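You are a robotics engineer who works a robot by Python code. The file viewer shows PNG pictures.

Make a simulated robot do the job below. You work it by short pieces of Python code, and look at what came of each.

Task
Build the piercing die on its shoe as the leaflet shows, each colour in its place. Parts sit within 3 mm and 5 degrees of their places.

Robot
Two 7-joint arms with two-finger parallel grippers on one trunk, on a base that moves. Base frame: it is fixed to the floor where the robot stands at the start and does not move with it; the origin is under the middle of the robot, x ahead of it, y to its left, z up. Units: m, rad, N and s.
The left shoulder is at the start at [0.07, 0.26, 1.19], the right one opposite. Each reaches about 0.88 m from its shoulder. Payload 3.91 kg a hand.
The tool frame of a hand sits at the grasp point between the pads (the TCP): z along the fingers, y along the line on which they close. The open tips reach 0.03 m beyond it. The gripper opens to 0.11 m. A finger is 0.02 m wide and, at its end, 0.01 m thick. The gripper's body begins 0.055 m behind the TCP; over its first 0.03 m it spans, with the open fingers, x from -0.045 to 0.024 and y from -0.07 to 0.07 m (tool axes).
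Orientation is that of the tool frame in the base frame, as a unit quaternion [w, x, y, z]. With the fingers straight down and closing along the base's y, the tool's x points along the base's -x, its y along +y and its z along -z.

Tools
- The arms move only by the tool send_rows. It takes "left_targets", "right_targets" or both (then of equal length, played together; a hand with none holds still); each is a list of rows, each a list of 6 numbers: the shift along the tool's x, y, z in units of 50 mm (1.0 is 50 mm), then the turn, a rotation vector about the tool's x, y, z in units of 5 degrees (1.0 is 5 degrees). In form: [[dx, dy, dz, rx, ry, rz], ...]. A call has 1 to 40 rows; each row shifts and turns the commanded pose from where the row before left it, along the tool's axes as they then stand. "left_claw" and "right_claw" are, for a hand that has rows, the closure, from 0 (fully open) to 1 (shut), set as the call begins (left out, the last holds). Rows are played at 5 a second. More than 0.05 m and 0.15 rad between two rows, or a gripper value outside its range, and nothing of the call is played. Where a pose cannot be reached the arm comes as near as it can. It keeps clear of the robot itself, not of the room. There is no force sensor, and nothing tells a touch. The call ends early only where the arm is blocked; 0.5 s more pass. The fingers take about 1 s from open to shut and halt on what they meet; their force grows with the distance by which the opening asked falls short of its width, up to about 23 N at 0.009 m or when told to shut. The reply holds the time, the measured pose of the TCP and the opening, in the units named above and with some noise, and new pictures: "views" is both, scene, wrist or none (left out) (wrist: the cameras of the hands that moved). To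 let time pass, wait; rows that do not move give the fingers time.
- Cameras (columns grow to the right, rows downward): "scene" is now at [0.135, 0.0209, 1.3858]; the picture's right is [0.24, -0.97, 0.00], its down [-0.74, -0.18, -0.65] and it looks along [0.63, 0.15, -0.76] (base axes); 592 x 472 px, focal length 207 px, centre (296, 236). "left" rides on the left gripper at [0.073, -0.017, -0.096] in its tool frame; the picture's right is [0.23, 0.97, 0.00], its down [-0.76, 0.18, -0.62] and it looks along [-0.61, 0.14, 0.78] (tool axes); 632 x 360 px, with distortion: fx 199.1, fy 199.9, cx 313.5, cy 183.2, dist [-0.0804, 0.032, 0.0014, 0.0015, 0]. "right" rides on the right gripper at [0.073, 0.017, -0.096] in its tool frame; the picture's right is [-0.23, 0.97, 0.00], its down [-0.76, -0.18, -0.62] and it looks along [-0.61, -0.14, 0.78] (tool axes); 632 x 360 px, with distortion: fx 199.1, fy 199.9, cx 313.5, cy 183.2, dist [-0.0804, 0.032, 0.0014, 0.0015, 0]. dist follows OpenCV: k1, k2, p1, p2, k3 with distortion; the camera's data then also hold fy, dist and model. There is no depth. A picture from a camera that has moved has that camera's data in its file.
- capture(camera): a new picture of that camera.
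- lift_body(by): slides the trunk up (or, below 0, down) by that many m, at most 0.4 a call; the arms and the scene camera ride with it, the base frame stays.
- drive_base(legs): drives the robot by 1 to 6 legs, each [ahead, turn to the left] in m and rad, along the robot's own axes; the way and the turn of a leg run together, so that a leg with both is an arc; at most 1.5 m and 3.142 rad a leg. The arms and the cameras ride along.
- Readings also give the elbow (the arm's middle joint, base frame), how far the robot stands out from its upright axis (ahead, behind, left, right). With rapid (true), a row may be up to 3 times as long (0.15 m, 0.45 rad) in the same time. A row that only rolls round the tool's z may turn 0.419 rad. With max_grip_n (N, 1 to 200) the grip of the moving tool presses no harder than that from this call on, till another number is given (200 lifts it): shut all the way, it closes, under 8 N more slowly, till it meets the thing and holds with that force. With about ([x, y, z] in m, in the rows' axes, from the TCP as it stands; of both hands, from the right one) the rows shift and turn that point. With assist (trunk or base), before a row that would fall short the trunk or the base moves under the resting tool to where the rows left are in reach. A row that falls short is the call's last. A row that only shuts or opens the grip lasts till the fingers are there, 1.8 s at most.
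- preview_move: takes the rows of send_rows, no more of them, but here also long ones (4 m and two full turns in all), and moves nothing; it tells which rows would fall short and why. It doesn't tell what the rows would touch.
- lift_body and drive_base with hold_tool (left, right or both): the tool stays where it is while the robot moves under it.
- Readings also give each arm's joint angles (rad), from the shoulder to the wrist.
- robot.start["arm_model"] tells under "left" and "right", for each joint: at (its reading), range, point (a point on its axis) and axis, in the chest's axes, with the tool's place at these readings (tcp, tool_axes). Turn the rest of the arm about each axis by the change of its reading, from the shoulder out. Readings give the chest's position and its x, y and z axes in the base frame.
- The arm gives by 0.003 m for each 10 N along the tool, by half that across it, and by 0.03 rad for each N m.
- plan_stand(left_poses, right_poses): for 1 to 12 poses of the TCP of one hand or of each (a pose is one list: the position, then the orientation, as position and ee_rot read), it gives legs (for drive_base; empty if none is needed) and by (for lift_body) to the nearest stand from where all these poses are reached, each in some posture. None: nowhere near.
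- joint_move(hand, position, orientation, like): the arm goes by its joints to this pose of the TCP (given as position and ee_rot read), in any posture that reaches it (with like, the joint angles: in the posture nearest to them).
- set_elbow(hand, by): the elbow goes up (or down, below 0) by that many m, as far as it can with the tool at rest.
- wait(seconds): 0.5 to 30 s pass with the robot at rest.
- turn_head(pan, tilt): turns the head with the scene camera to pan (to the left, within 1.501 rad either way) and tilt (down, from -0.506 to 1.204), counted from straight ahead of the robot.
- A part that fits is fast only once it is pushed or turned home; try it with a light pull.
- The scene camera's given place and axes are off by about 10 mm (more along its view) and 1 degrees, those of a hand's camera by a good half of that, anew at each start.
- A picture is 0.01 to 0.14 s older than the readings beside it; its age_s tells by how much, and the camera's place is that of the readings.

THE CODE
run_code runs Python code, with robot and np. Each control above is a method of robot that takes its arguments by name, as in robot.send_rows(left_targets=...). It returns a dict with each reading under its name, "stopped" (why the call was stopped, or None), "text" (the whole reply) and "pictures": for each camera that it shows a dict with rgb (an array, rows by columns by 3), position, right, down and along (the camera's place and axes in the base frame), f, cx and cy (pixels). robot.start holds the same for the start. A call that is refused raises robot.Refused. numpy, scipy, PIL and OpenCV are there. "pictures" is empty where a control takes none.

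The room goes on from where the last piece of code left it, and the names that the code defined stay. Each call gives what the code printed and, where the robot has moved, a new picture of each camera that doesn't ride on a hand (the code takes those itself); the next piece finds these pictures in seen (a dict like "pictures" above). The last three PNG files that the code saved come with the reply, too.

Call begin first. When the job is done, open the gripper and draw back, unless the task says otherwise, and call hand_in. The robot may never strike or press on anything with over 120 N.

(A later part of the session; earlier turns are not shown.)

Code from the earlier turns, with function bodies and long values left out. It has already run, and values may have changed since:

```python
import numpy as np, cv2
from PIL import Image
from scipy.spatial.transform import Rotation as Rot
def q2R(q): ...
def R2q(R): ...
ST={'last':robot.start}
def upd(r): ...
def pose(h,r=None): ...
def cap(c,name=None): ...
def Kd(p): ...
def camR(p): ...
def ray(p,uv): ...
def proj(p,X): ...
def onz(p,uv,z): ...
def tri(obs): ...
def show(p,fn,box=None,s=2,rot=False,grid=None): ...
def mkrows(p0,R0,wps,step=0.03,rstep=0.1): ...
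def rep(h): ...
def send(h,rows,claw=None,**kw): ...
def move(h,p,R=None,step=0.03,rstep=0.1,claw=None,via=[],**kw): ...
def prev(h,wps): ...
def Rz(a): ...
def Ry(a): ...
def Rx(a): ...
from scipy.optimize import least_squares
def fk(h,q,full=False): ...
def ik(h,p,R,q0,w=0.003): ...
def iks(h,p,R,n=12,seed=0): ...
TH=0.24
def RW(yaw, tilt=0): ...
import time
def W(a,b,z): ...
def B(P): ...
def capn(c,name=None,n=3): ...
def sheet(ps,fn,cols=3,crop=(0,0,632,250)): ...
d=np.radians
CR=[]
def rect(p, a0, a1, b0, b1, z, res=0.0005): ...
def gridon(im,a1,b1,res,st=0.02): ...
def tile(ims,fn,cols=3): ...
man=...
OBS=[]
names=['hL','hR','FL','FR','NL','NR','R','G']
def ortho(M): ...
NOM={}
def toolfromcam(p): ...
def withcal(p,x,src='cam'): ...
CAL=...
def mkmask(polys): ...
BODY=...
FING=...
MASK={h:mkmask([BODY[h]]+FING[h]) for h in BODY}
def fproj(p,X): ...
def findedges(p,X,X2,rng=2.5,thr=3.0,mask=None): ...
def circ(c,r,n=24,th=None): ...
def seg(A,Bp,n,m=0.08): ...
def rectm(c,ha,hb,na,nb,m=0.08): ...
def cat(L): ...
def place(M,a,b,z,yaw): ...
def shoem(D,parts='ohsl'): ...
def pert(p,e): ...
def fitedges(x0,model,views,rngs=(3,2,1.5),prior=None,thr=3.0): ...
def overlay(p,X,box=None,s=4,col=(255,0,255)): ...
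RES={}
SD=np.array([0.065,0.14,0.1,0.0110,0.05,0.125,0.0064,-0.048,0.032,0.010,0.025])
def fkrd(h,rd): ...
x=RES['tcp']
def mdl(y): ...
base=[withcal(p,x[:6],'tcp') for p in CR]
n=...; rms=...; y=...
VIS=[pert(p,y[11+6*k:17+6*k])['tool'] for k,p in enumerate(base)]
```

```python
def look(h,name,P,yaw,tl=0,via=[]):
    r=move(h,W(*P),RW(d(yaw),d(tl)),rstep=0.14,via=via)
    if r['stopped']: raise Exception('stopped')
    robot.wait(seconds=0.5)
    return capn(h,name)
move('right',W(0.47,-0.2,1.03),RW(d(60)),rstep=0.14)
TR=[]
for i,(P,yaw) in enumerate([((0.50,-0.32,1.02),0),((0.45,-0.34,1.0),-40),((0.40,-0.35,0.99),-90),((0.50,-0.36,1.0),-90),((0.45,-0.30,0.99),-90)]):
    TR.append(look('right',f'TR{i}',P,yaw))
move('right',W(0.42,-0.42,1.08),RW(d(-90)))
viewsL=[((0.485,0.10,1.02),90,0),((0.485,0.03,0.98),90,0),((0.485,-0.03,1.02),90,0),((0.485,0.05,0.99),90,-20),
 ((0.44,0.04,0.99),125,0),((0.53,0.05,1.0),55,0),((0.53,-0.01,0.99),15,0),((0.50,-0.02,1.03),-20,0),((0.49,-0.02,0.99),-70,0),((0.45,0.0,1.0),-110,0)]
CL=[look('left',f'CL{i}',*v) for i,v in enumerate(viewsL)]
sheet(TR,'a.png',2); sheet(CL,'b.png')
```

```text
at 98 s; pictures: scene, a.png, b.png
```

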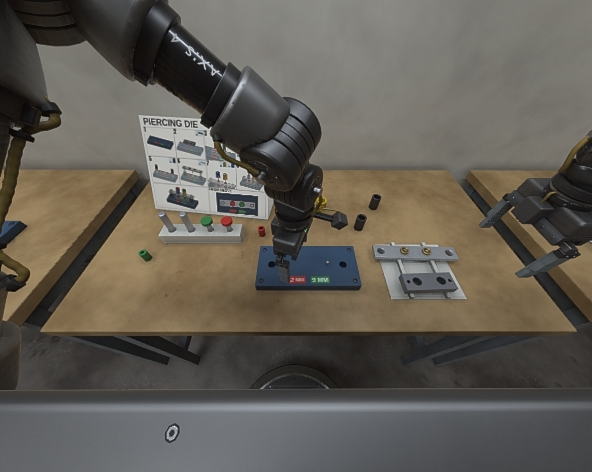

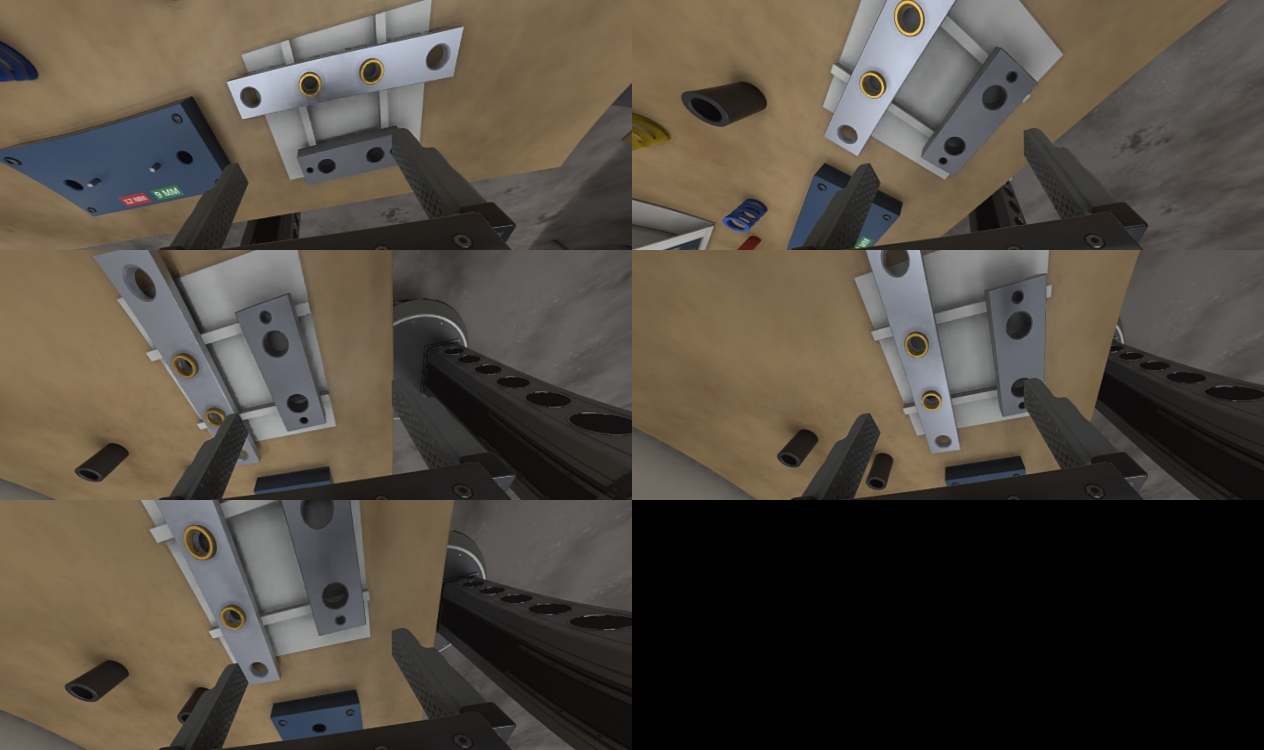

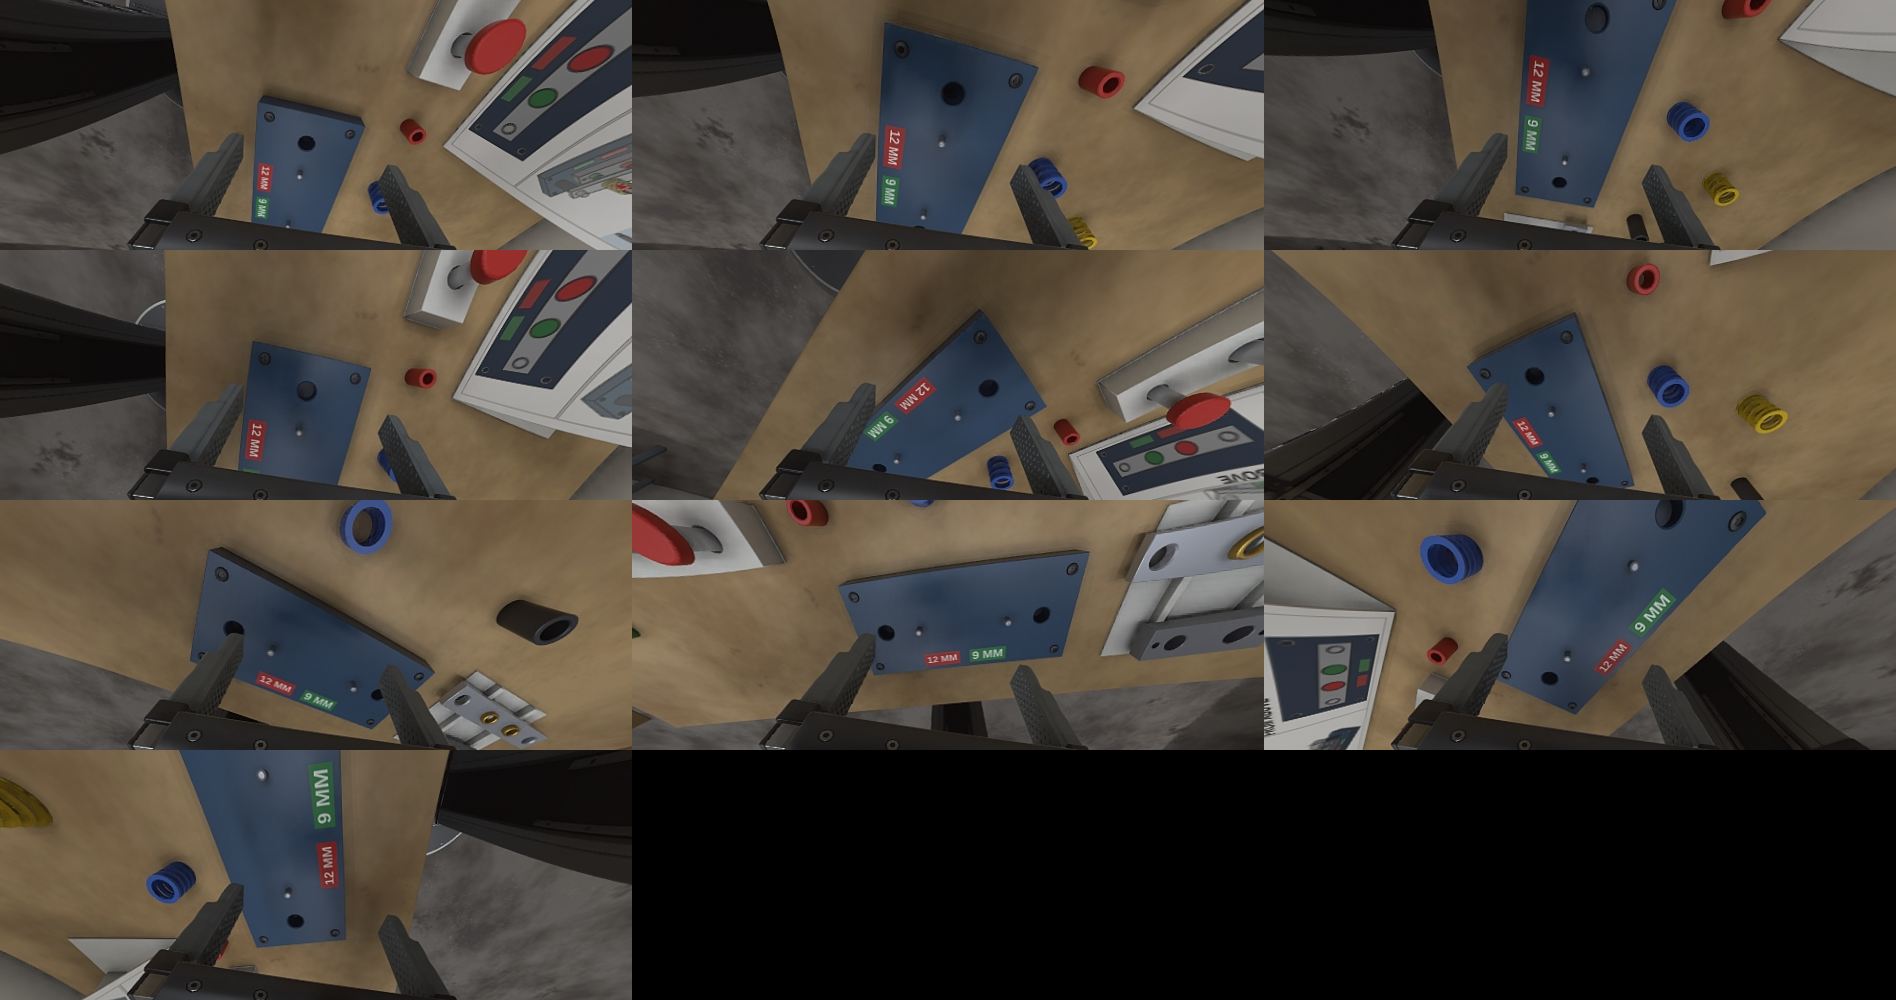

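```python
for h,L in (('right',CR+TR),('left',CL)):
    t=np.mean([p['tcp'][1].T@(p['position']-p['tcp'][0]) for p in L],0); Rc=ortho(np.mean([p['tcp'][1].T@camR(p) for p in L],0))
    NOM[h]=(t,Rc); print(h,t)
    dd=np.array([np.r_[fkrd(h,p['rd'])[0]-p['tcp'][0],Rot.from_matrix(fkrd(h,p['rd'])[1]@toolfromcam(p)[1].T).as_rotvec()] for p in L]); print(dd.mean(0),dd.std(0))
def toolavg(p):
    P1,R1=toolfromcam(p); P2,R2=p['tcp']
    return (P1+P2)/2, ortho(2*R1+R2)
def withcal(p,x=None,src=None):
    if x is None: x=CAL[p['cam']]
    if 'tool0' not in p: p['tool0']=toolavg(p)
    P,R=p['tool0']; t,Rc=NOM[p['cam']]
    q=dict(p); q['position']=P+R@(t+x[:3]); M=R@Rot.from_rotvec(x[3:6]).as_matrix()@Rc
    q['right'],q['down'],q['along']=M.T; q['tool']=(P,R); return q
SH=np.array([0.4806,-0.0375,0.888,-0.003])
x,rms,n=fitedges(np.zeros(6),lambda x:place(shoem(SD),*SH),lambda x:[withcal(p,x) for p in CL],rngs=(8,6,4,3,2))
print(x,rms,n); CAL['left']=x
x,rms,n=fitedges(CAL['right'],lambda x:place(shoem(SD),*SH),lambda x:[withcal(p,x) for p in CR],rngs=(4,3,2))
print(x,rms,n); CAL['right']=x
ALL=CR+CL
def vw(y): return [pert(withcal(p,y[:6] if p['cam']=='right' else y[6:12]),y[27+6*k:33+6*k]) for k,p in enumerate(ALL)]
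t0=time.time()
wgt=np.tile([1/0.0005]*3+[1/0.0015]*3,len(ALL))*0.7
y,rms,n=fitedges(np.r_[CAL['right'],CAL['left'],SH,SD,np.zeros(6*len(ALL))],lambda y:place(shoem(y[16:27]),*y[12:16]),vw,rngs=(2.5,1.5),prior=lambda y:y[27:]*wgt)
print(rms,n,time.time()-t0);print(y[:6],y[6:12],y[12:16],y[16:27]);print(np.round(y[27:].reshape(-1,6)*1000,1))
```

```text
right [ 0.0728  0.0174 -0.0951]
[ 0.0003  0.0002  0.0004  0.0006 -0.0007 -0.0006] [0.0008 0.0007 0.0007 0.001  0.0012 0.0009]
left [ 0.0725 -0.0167 -0.095 ]
[-0.0004 -0.001   0.0001 -0.0001  0.0009  0.0004] [0.0012 0.0008 0.0007 0.0013 0.001  0.0014]
[ 0.008  -0.0037 -0.0058 -0.0034 -0.0075  0.003 ] 0.3251049627888667 1689
[ 0.0021  0.0025  0.0023  0.0083 -0.0044  0.0041] 0.31856295649919686 1642
0.2046523696727089 3433 31.122354984283447
[ 0.0016  0.0018  0.0018  0.0056 -0.0027  0.0049] [ 0.0091 -0.004  -0.0049 -0.0044 -0.0129  0.0021] [ 0.4809 -0.0372  0.8886 -0.0029] [ 0.0647  0.14    0.1002  0.0113  0.0501  0.1253  0.0064 -0.0481  0.0321  0.0101  0.0252]
[[-0.   0.2 -0.1  0.1  0.2  0.3]
 [-0.2  0.4 -0.3 -0.1 -0.1 -0.4]
 [-0.1  0.3  0.2  0.4  0.1  0.1]
 [-0.5 -0.4 -0.4 -0.5  0.3  0.1]
 [-0.2 -0.1 -0.4 -0.2 -0.1 -0.2]
 [ 0.5 -0.3 -0.2 -0.4 -0.8  0. ]
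 [ 0.2  0.5  0.1  0.5  0.1  0.1]
 [ 0.1  0.5  0.5  0.3  0.1 -0.6]
 [ 0.  -0.3 -0.1 -0.5 -0.1 -0.1]
 [ 0.3 -0.1  0.8 -0.1 -0.7  0.5]
 [ 0.1 -0.2 -0.6  0.3  0.1  0.2]
 [ 0.3  0.5  0.2  0.8 -0.4 -0.5]
 [-0.3 -0.  -0.8 -0.2  0.4  0.5]
 [ 0.2 -0.2 -0.1  0.1 -0.  -0. ]
 [ 0.  -0.4 -0.4 -0.  -0.1 -0.1]
 [-0.2 -0.1  0.1  0.2  0.3  0.5]
 [-0.2  0.2  0.2  0.1  0.6  0.1]
 [ 0.3  0.1  0.6 -0.3  0.2 -0.3]
 [-0.5 -0.4 -0.  -0.4  0.4 -0.3]
 [ 0.1 -0.1  0.8  0.3 -0.5 -0.1]]
at 98 s; pictures: none, as the robot has not moved
```

```python
CAL['right']=y[:6].copy();CAL['left']=y[6:12].copy();SH=y[12:16].copy()
SD=np.array([0.0648,0.14,0.1,0.0112,0.05,0.125,0.0064,-0.048,0.032,0.0101,0.0251])
def tool2w(p,X): P,R=p['tool']; return np.array(X)@R.T+P
ims=[]
for p in (CR[0],CL[0]):
    q=withcal(p)
    X=np.vstack([np.vstack([seg((-.01,s*.055,.03),(.01,s*.055,.03),8,0)[0],seg((.01,s*.055,.03),(.01,s*.055,-.05),20,0)[0],seg((-.01,s*.055,.03),(-.01,s*.055,-.05),20,0)[0]]) for s in(1,-1)])
    ims.append(overlay(q,tool2w(q,X),(170,110,480,250),6))
tile(ims,'a.png',1)
```

```text
at 98 s; pictures: a.png
```

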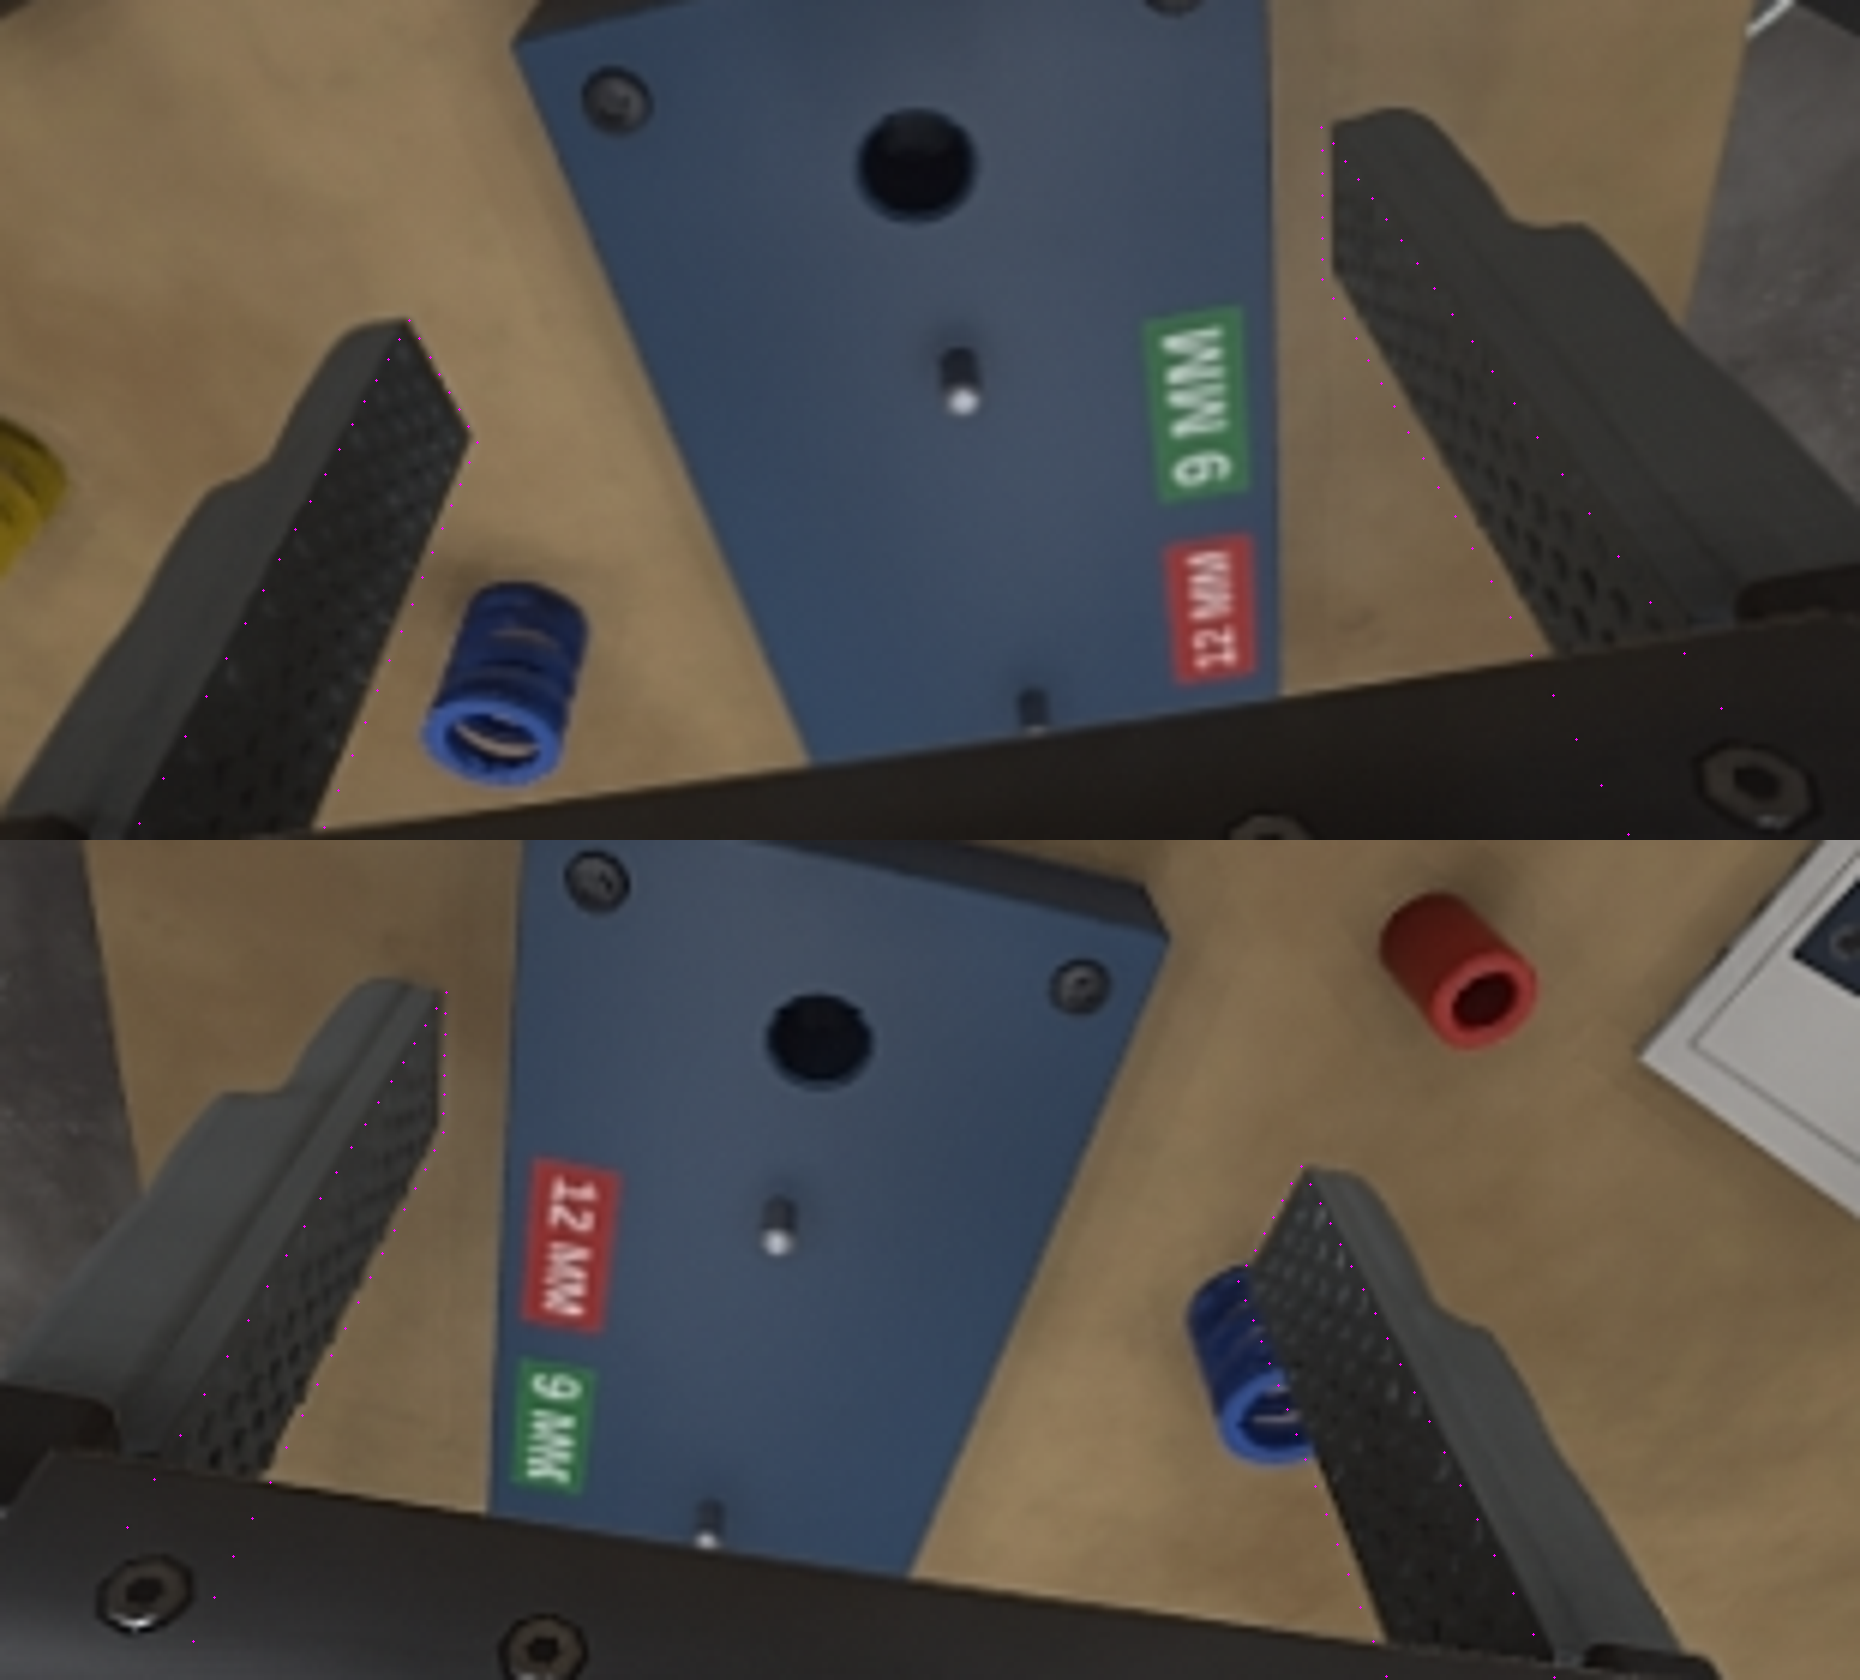

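```python
TRc=[withcal(p) for p in TR]; CRc=[pert(withcal(p),y[27+6*k:33+6*k]) for k,p in enumerate(CR)]; CLc=[pert(withcal(p),y[27+6*(k+10):33+6*(k+10)]) for k,p in enumerate(CL)]
def T(L,*o):
    X,e=tri([(L[k],uv) for k,uv in o]); return B(X),e
print('blkL',T(TRc,(0,(326,166)),(1,(322,146)),(2,(297,153)),(4,(335,95))))
print('blkR',T(TRc,(0,(375,155)),(1,(362,97)),(2,(276,93)),(3,(386,75))))
print('smL',T(TRc,(0,(309,169)),(1,(311,160)),(2,(304,170)),(4,(340,120))))
print('smR',T(TRc,(1,(380,77)),(2,(265,67)),(3,(385,47))))
print('stL',T(TRc,(0,(250,97)),(1,(215,133)),(3,(311,190)),(4,(259,169))))
print('stR',T(TRc,(0,(438,56)),(2,(142,33))))
print('buL',T(TRc,(0,(310,84)),(1,(240,85)),(3,(299,150)),(4,(233,117))))
print('buR',T(TRc,(0,(371,71)),(1,(277,19)),(2,(184,115)),(3,(284,95)),(4,(200,42))))
print('dowelR',T(CRc,(1,(319.5,147.5)),(3,(333.5,203.5)),(5,(347,171)),(7,(347.5,136)),(8,(324,166)),(9,(344.5,145.5))))
print('dowelL',T(CRc,(2,(327,167.5)),(5,(309.5,232)),(7,(252.5,126)),(8,(244,58))))
print('red btn',T(CLc,(0,(417,135)),(1,(479,84)),(3,(428,128)),(5,(381,29)),(8,(173,154))))
print('blue',T(CLc,(2,(429,127)),(5,(409,143)),(8,(178,58)),(9,(165,137))))
print('yellow',T(CRc,(0,(155,204)),(1,(89,193)),(2,(64,127)),(9,(573,175))))
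print('spacer1',T(CRc,(0,(136,106)),(3,(135,113)),(4,(128,207)),(8,(523,184))))
print('spacer2',T(TRc+CRc,(2,(89,224)),(3,(158,208)),(4,(81,193)),(9,(36,220))))
ims=[overlay(TRc[k],W(0,0,0)[None],bx,5) for k,bx in ((0,(220,20,470,190)),(1,(170,10,420,180)),(2,(100,20,350,190)),(4,(130,20,380,190)))]
tile(ims[:2],'a.png',1);tile(ims[2:],'b.png',1)
```

```text
blkL (array([ 0.4244, -0.3224,  0.8948]), [1.0, 0.8, 0.3, 1.2])
blkR (array([ 0.4262, -0.3865,  0.894 ]), [1.0, 0.9, 0.6, 0.6])
smL (array([ 0.4234, -0.2985,  0.8931]), [0.4, 0.5, 0.4, 0.3])
smR (array([ 0.4273, -0.4093,  0.8953]), [0.2, 0.1, 0.3])
stL (array([ 0.529 , -0.2566,  0.8827]), [0.9, 1.4, 0.3, 0.5])
stR (array([ 0.5211, -0.4584,  0.8825]), [0.7, 0.7])
buL (array([ 0.5264, -0.3255,  0.8898]), [0.3, 1.0, 0.2, 0.8])
buR (array([ 0.524 , -0.3896,  0.8898]), [0.4, 0.5, 0.7, 0.9, 1.1])
dowelR (array([ 0.4809, -0.0922,  0.9011]), [0.4, 0.5, 0.4, 0.4, 0.5, 0.4])
dowelL (array([0.4814, 0.0175, 0.901 ]), [0.9, 0.8, 0.2, 0.5])
red btn (array([0.6159, 0.1068, 0.8875]), [0.3, 1.1, 1.0, 1.2, 1.4])
blue (array([ 0.6227, -0.0093,  0.8966]), [0.4, 1.2, 0.9, 2.0])
yellow (array([ 0.7406, -0.0977,  0.8988]), [3.4, 1.8, 2.5, 1.7])
spacer1 (array([ 0.6459, -0.22  ,  0.9077]), [1.1, 0.8, 0.6, 1.0])
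spacer2 (array([ 0.7396, -0.2946,  0.9114]), [0.3, 0.5, 1.9, 1.5])
at 98 s; pictures: a.png, b.png
```

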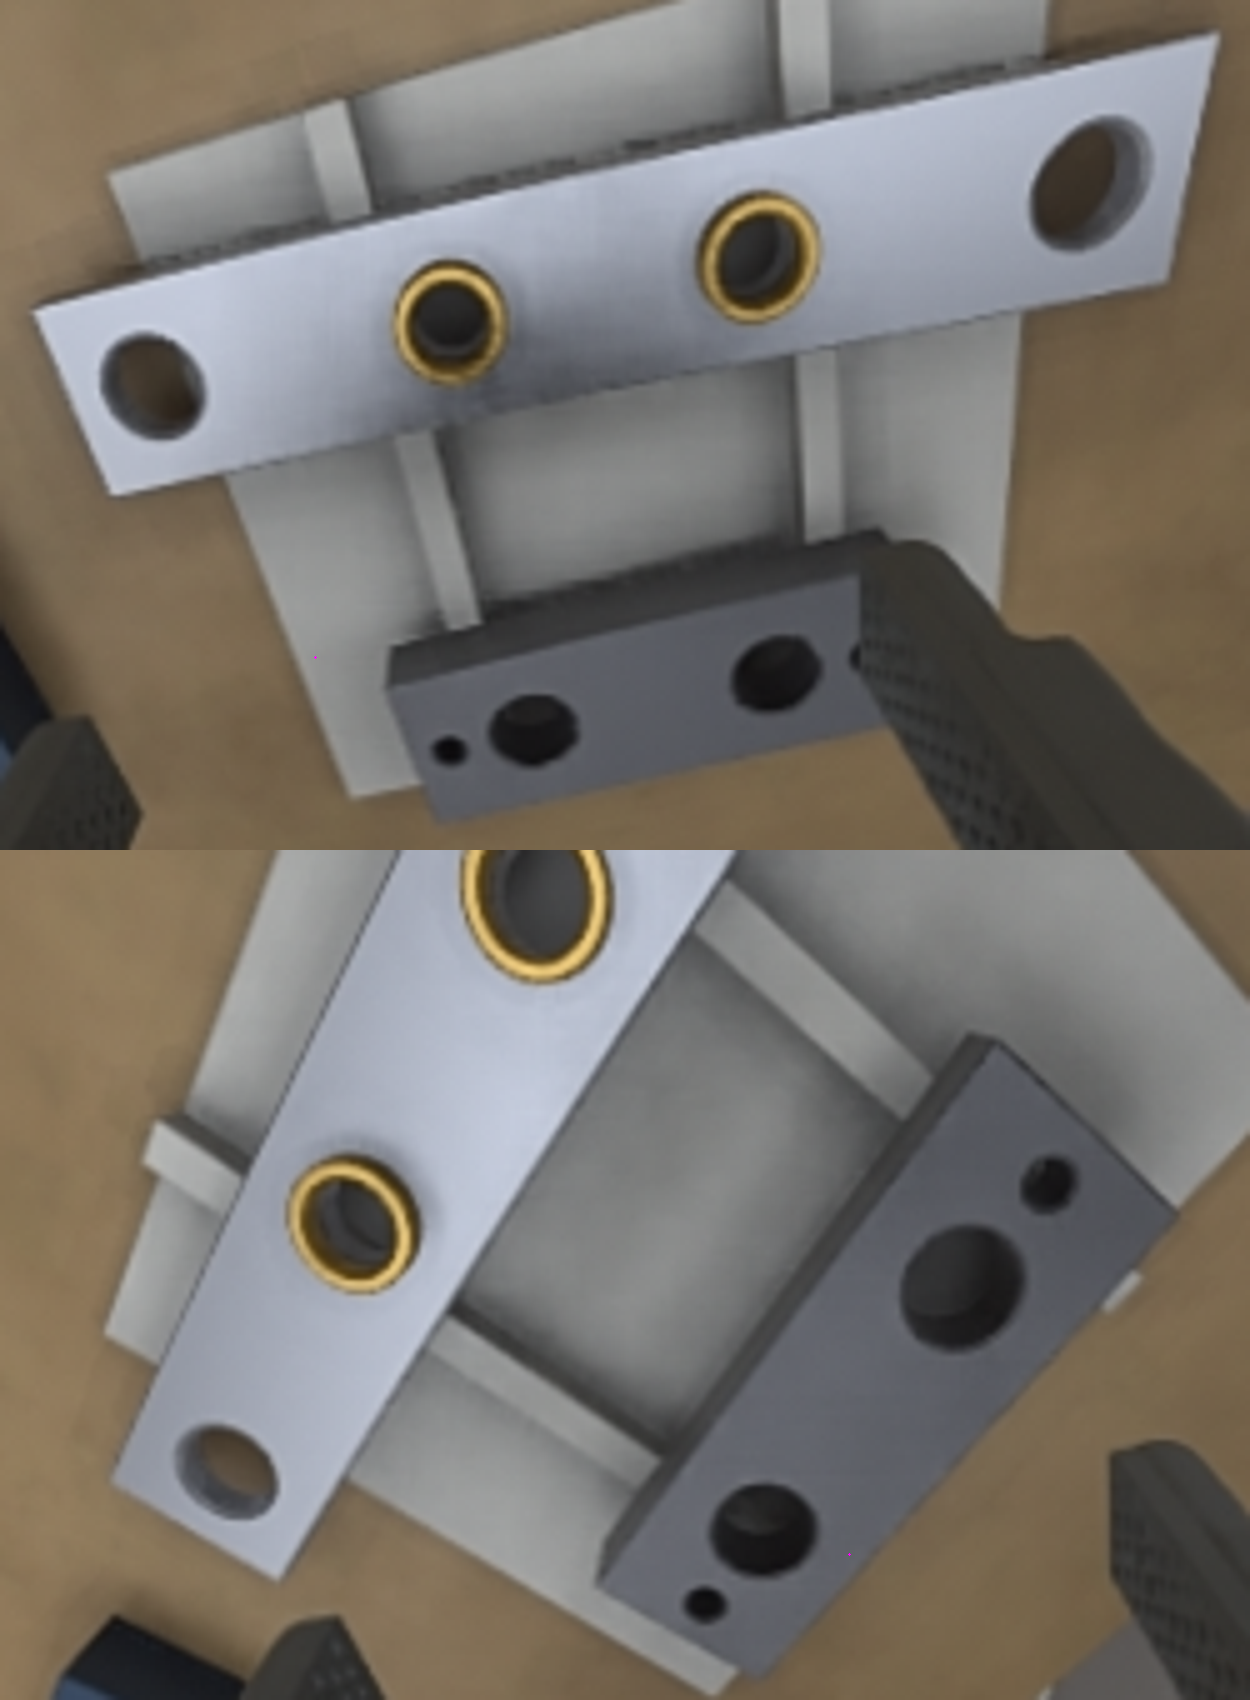

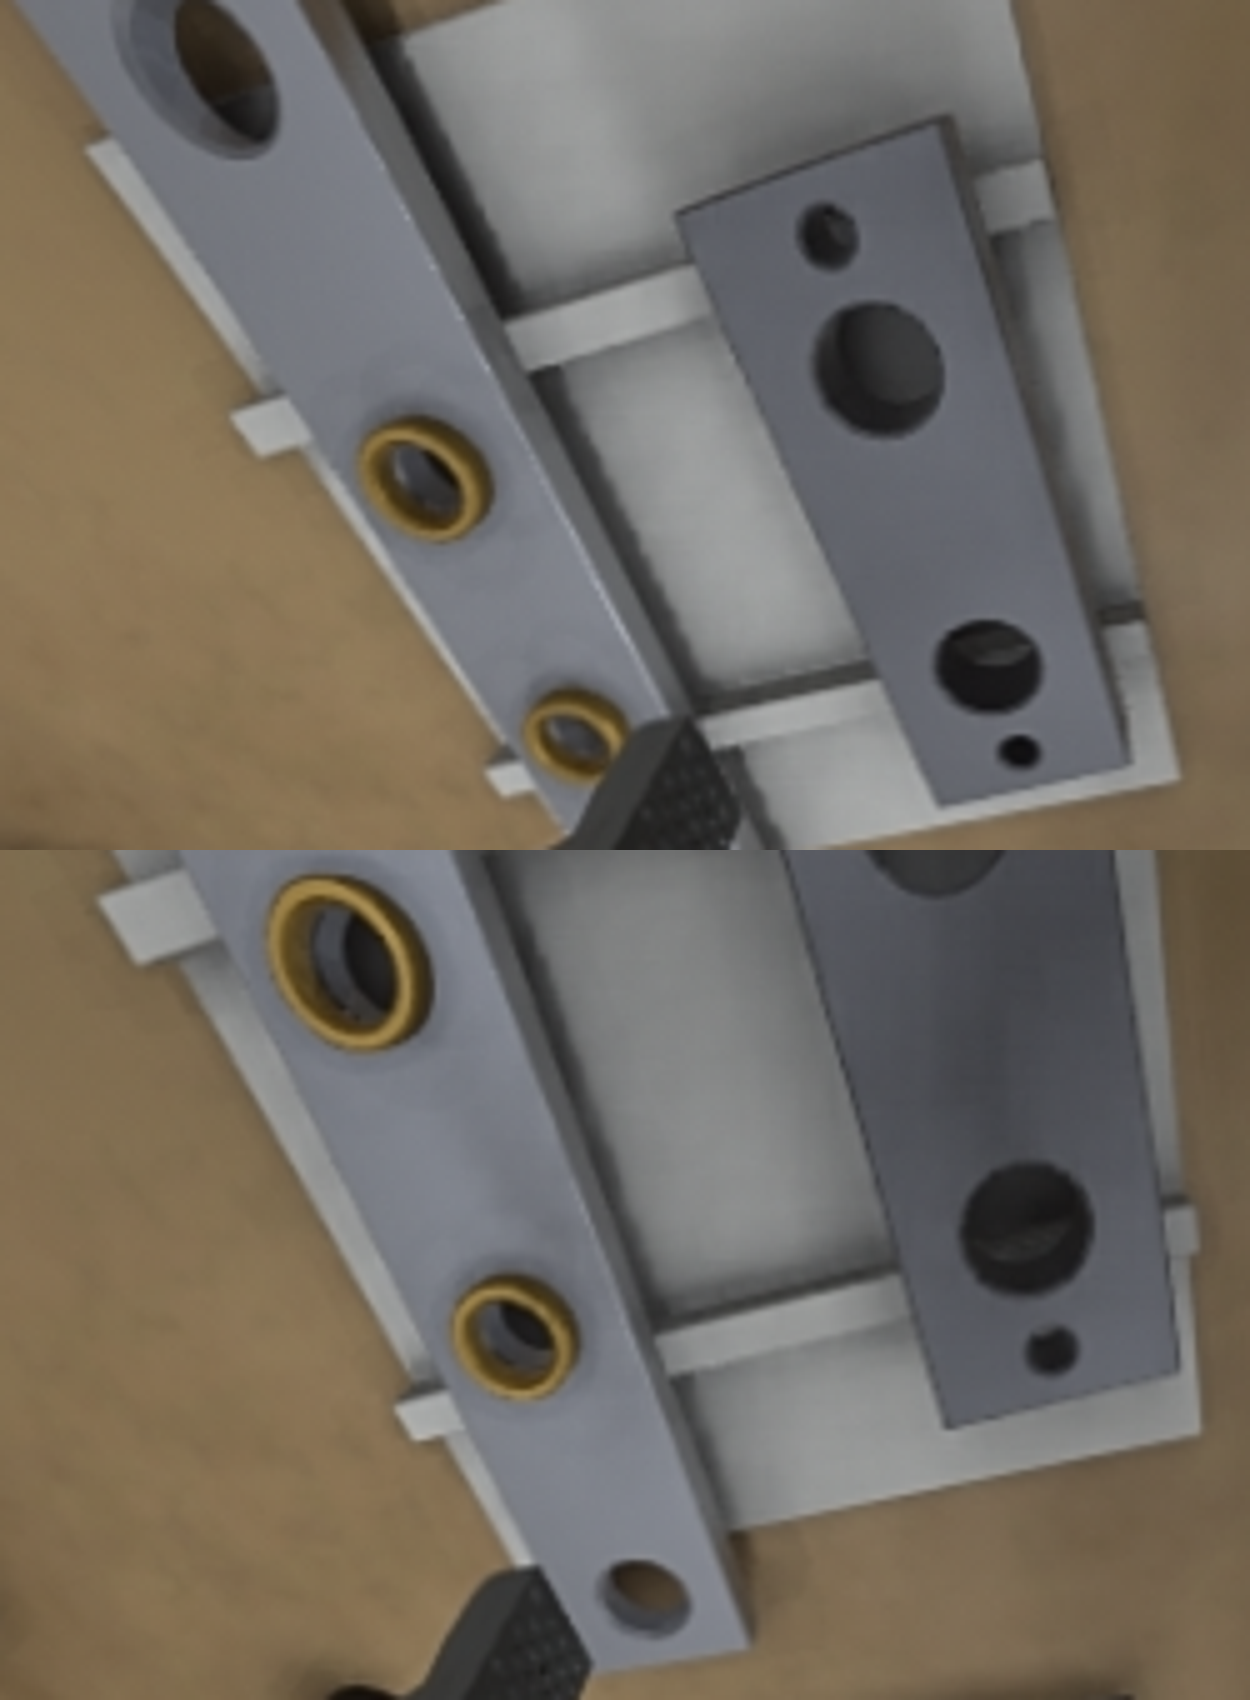

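```python
def blkm(D):
    return cat([rectm((0,0,0),D[0],D[1],8,20),circ((0,D[2],0),D[3]),circ((0,-D[2],0),D[4]),circ((0,D[5],0),D[6],12),circ((0,-D[5],0),D[7],12)])
def withpert(L,k0): return lambda y:[pert(p,y[k0+6*k:k0+6+6*k]) for k,p in enumerate(L)]
def wp(n): return np.tile([1/0.0005]*3+[1/0.0015]*3,n)*0.7
def fitobj(x0,model,L,rngs=(4,3,2,1.5),thr=3.0):
    n0=len(x0)
    x,rms,n=fitedges(x0,model,lambda x:L,rngs=rngs[:-1],thr=thr)
    x,rms,n=fitedges(np.r_[x,np.zeros(6*len(L))],lambda y:model(y[:n0]),withpert(L,n0),rngs=rngs[-2:],prior=lambda y:y[n0:]*wp(len(L)),thr=thr)
    print('rms %.2f n %d'%(rms,n),x[:n0]); return x[:n0],withpert(L,n0)(x)
xb,Lb=fitobj(np.array([0.4253,-0.3543,0.8945,0.033,0.02,0.066,0.032,0.011,0.011,0.055,0.0045,0.0045]),lambda x:place(blkm(x[4:]),*x[:4]),TRc)
def strm(D):
    return cat([rectm((0,0,0),D[0],D[1],8,36),circ((0,D[2],0),D[3]),circ((0,-D[2],0),D[4]),circ((0,D[5],D[6]),D[7]),circ((0,-D[5],D[6]),D[8]),circ((0,D[5],D[6]),D[9]),circ((0,-D[5],D[6]),D[10])])
xs,Ls=fitobj(np.array([0.5252,-0.3575,0.884,-0.039,0.02,0.118,0.1,0.011,0.011,0.032,0.006,0.0115,0.0115,0.009,0.009]),lambda x:place(strm(x[4:]),*x[:4]),TRc,rngs=(3,2,1.5,1.2))
X=np.vstack([place(blkm(xb[4:]),*xb[:4])[0],place(strm(xs[4:]),*xs[:4])[0]])
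tile([overlay(Ls[0],X,(220,20,470,190),5),overlay(Lb[2],X,(100,20,350,190),5)],'a.png',1)
```

```text
rms 0.26 n 543 [ 0.4255 -0.3543  0.8955  0.032   0.0236  0.0654  0.0319  0.0118  0.012   0.0549  0.0047  0.005 ]
rms 0.20 n 977 [ 0.5251 -0.3574  0.8854 -0.0372  0.0213  0.1194  0.1001  0.0116  0.0118  0.032   0.0079  0.0091  0.0092  0.0091  0.0092]
at 98 s; pictures: a.png
```

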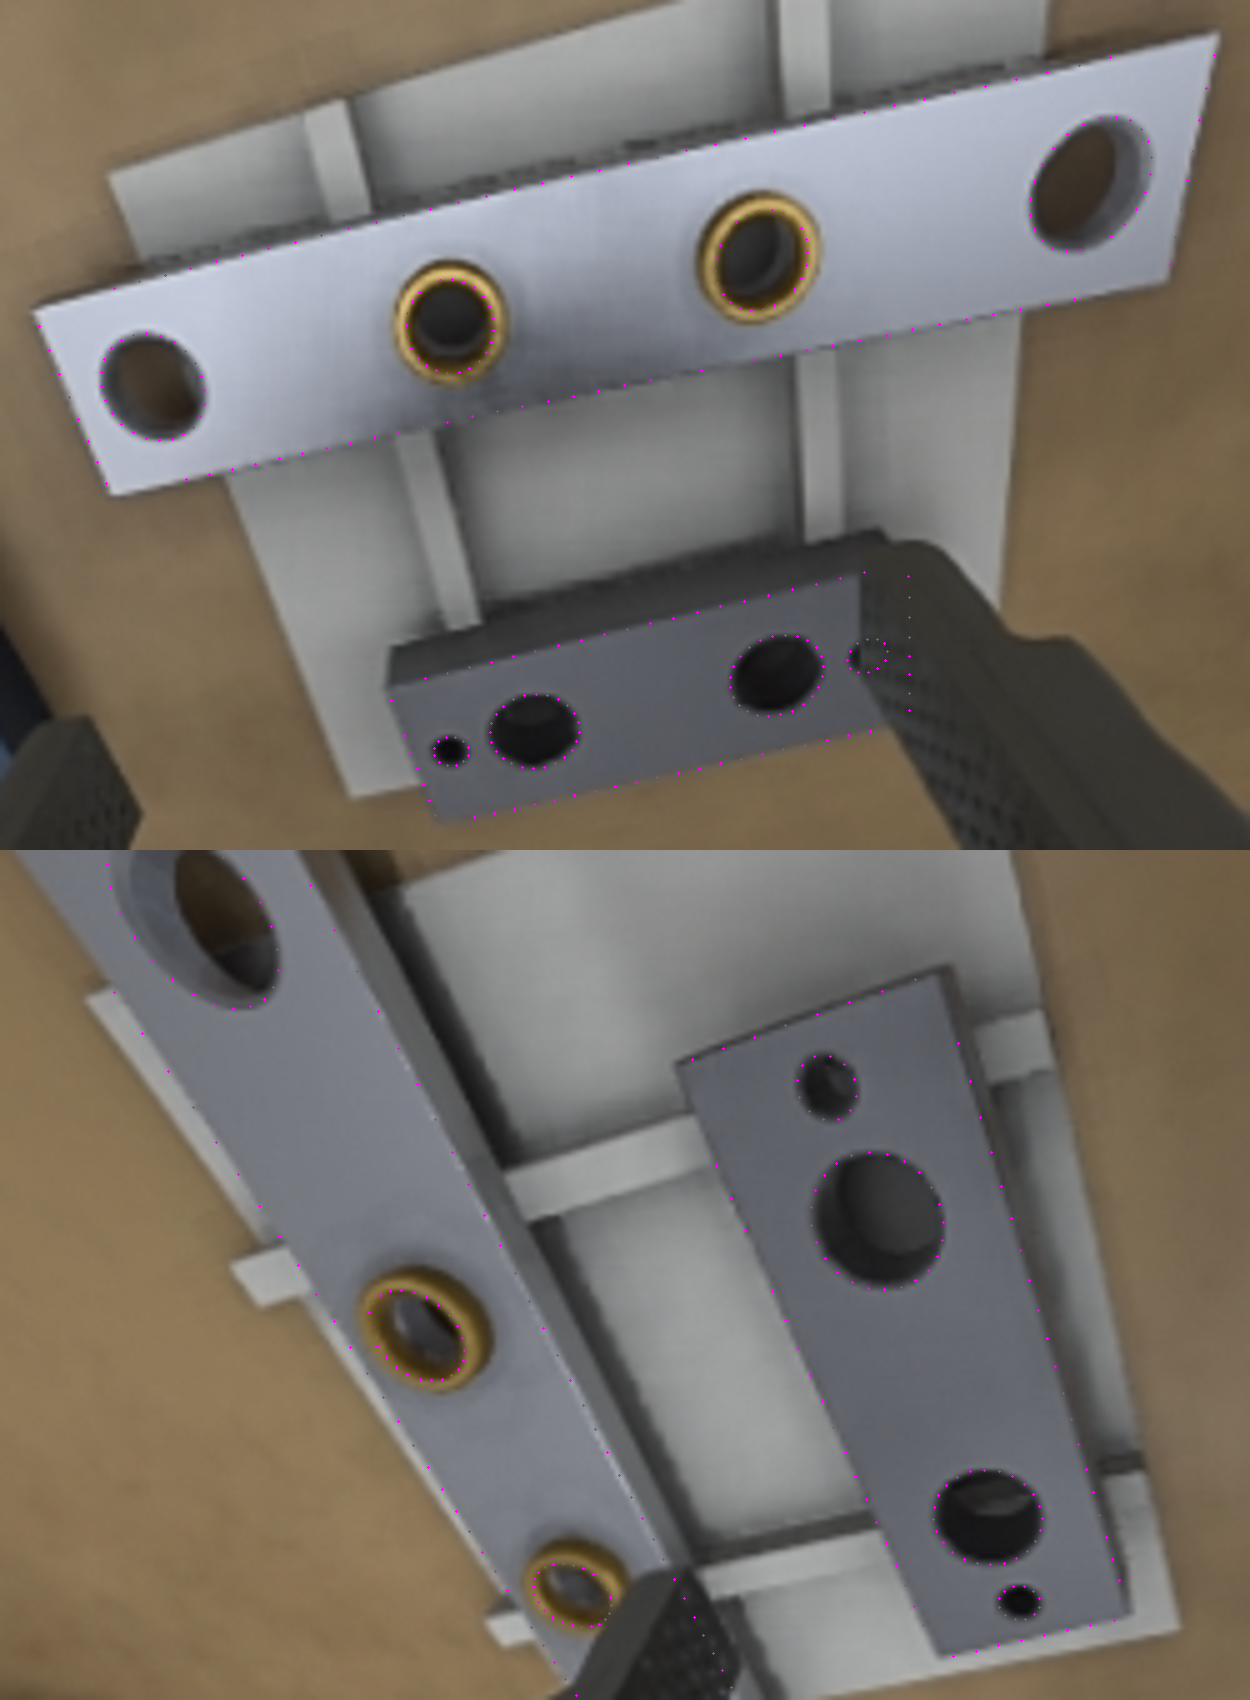

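```python
def zscan(p,M,zs,rg=1.0):
    out=[]
    im=p['rgb'].astype(np.float32)
    for z in zs:
        X=M[0]+[0,0,z]; uv=fproj(p,X).astype(np.float32)
        out.append(cv2.remap(im,uv[None,:,0],uv[None,:,1],cv2.INTER_CUBIC)[0].mean(0))
    out=np.array(out); g=np.linalg.norm(np.gradient(out,axis=0),axis=1)
    pk=[i for i in range(1,len(g)-1) if g[i]>g[i-1] and g[i]>=g[i+1] and g[i]>0.15*g.max()]
    return [(round(float(zs[i]),4),round(float(g[i]),1)) for i in pk]
zs=np.arange(0.004,-0.04,-0.0002)
print('block',zscan(Lb[0],place(seg((0.0236,-0.035,0),(0.0236,0.035,0),20),*xb[:4]),zs))
print('block',zscan(Lb[3],place(seg((0.0236,-0.035,0),(0.0236,0.035,0),20),*xb[:4]),zs))
print('strip',zscan(Ls[2],place(seg((-0.0213,-0.035,0),(-0.0213,0.035,0),20),*xs[:4]),zs))
print('shoe',zscan(CRc[0],place(seg((-0.05,-0.14,0),(0.05,-0.14,0),20),*SH),zs))
print('shoe',zscan(CLc[0],place(seg((-0.05,0.14,0),(0.05,0.14,0),20),*SH),zs))
print('shoe',zscan(CLc[6],place(seg((0.0648,-0.1,0),(0.0648,0.0,0),20),*SH),zs))
print('shoe',zscan(TRc[0],place(seg((-0.05,-0.14,0),(0.05,-0.14,0),20),*SH),zs))
def cylm(p,c,r,h,ri=None,top=True,bot=True,side=True,ax=None,ns=10,srange=(0.0,1.0)):
    # c = centre of the top face (world); visible outline seen from p
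    c=np.array(c,float); L=[]
    v=np.array(p['position'])-c; ph=np.arctan2(v[1],v[0]); D=np.hypot(v[0],v[1]); al=np.arccos(min(0.99,r/max(D,1e-6)))
    if top: L.append(circ(c,r,24))
    if ri: L.append(circ(c,ri,16))
    if bot: L.append(circ(c-[0,0,h],r,th=ph+np.linspace(-al,al,12)*0.9))
    if side:
        for s in(1,-1):
            e=c+r*np.array([np.cos(ph+s*al),np.sin(ph+s*al),0]); L.append(seg(e-[0,0,h*srange[0]],e-[0,0,h*srange[1]],ns))
    return cat(L)
def fitcyl(L,c,r,h,ri,rngs=(4,3,2,1.5),fix=None):
    x0=np.r_[c,r,h,ri]
    x,rms,n=fitedges(x0,lambda x:[cylm(p,W(*x[:3]),x[3],x[4],x[5] if ri else None) for p in L],lambda x:L,rngs=rngs,prior=(None if fix is None else lambda x:(x-x0)*np.array(fix)))
    print('rms %.2f n %d'%(rms,n),x,'bottom',round(x[2]-x[4],4)); return x
ims=[]
PART={}
for nm,L,c,r,h,ri in [('red',[CLc[k] for k in(0,1,3,4,5,8)]+[CRc[6]],(0.6159,0.1068,0.890),0.01,0.028,0.006),
 ('blue',[CLc[k] for k in(2,4,5,8,9)]+[CRc[k] for k in(0,6,9)],(0.6227,-0.0093,0.899),0.017,0.036,0.012),
 ('yellow',[CLc[k] for k in(2,5)]+[CRc[k] for k in(0,1,2,3,9)],(0.7406,-0.0977,0.899),0.017,0.036,0.012),
 ('sp1',[CRc[k] for k in(0,3,4,8)]+[TRc[1],TRc[3],CLc[6]],(0.6459,-0.22,0.909),0.014,0.046,0.009),
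 ('sp2',[TRc[2],TRc[3],TRc[4],CRc[4]],(0.7396,-0.2946,0.909),0.014,0.046,0.009)]:
    x=fitcyl(L,c,r,h,ri); PART[nm]=x
    for p in L[:4]:
        u=fproj(p,W(*x[:3])[None]-[0,0,x[4]/2])[0]; u=np.clip(u,[45,35],[586,324])
        ims.append(overlay(p,cylm(p,W(*x[:3]),x[3],x[4],x[5])[0],(int(u[0])-45,int(u[1])-35,int(u[0])+45,int(u[1])+35),5))
tile(ims,'a.png',4)
```

```text
block [(-0.0002, 3.6), (-0.0308, 2.6), (-0.0314, 2.8), (-0.0322, 2.8), (-0.0332, 2.7)]
block [(0.003, 1.5), (0.0022, 1.6), (0.0014, 1.7), (0.0006, 1.5), (-0.0004, 1.2), (-0.001, 1.0), (-0.0062, 0.3), (-0.0074, 0.3), (-0.008, 0.3), (-0.0214, 0.6), (-0.0224, 0.8), (-0.0234, 0.8), (-0.0248, 0.9), (-0.0254, 0.9), (-0.0262, 0.9), (-0.0268, 0.9), (-0.0276, 0.9), (-0.0288, 0.7), (-0.0322, 0.4), (-0.0332, 0.3)]
strip [(0.0018, 3.6), (-0.0012, 6.8), (-0.0016, 6.8), (-0.0122, 5.0), (-0.0242, 4.1), (-0.025, 3.9), (-0.0256, 3.8)]
shoe [(0.0036, 1.2), (0.0016, 1.8), (0.0006, 2.4), (-0.0016, 1.4), (-0.0024, 1.4), (-0.0292, 1.1), (-0.0296, 1.2), (-0.0302, 1.2), (-0.0308, 1.1), (-0.0318, 0.9)]
shoe [(0.0006, 2.3), (-0.0002, 2.4), (-0.0228, 0.4), (-0.0234, 0.4), (-0.0256, 0.4), (-0.0262, 0.6), (-0.0288, 1.5), (-0.0294, 1.5), (-0.03, 1.5), (-0.0306, 1.5)]
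shoe [(0.0036, 0.9), (0.0012, 1.8), (0.0006, 1.9), (-0.0006, 1.7), (-0.002, 1.1), (-0.0052, 0.5), (-0.0056, 0.5), (-0.0192, 0.3), (-0.0202, 0.4), (-0.0208, 0.6), (-0.022, 0.7), (-0.0226, 0.7), (-0.0232, 0.7), (-0.0284, 1.5), (-0.029, 1.8), (-0.0298, 2.0), (-0.0304, 2.2), (-0.0316, 2.0), (-0.032, 2.0), (-0.0328, 1.7), (-0.0336, 1.4), (-0.0346, 1.0), (-0.0364, 0.3)]
shoe [(0.0006, 4.3), (-0.0278, 2.9), (-0.0284, 3.3), (-0.0288, 3.3)]
rms 0.25 n 494 [0.614  0.1064 0.8917 0.0108 0.0325 0.0063] bottom 0.8592
rms 0.25 n 525 [ 0.6214 -0.0083  0.9004  0.0179  0.0419  0.0124] bottom 0.8586
rms 0.29 n 489 [ 0.7388 -0.0969  0.9005  0.0177  0.0421  0.0124] bottom 0.8584
rms 0.26 n 467 [ 0.6435 -0.2182  0.9099  0.0158  0.0503  0.0103] bottom 0.8596
rms 0.25 n 283 [ 0.7445 -0.2926  0.9101  0.0157  0.0505  0.0101] bottom 0.8596
at 98 s; pictures: a.png
```

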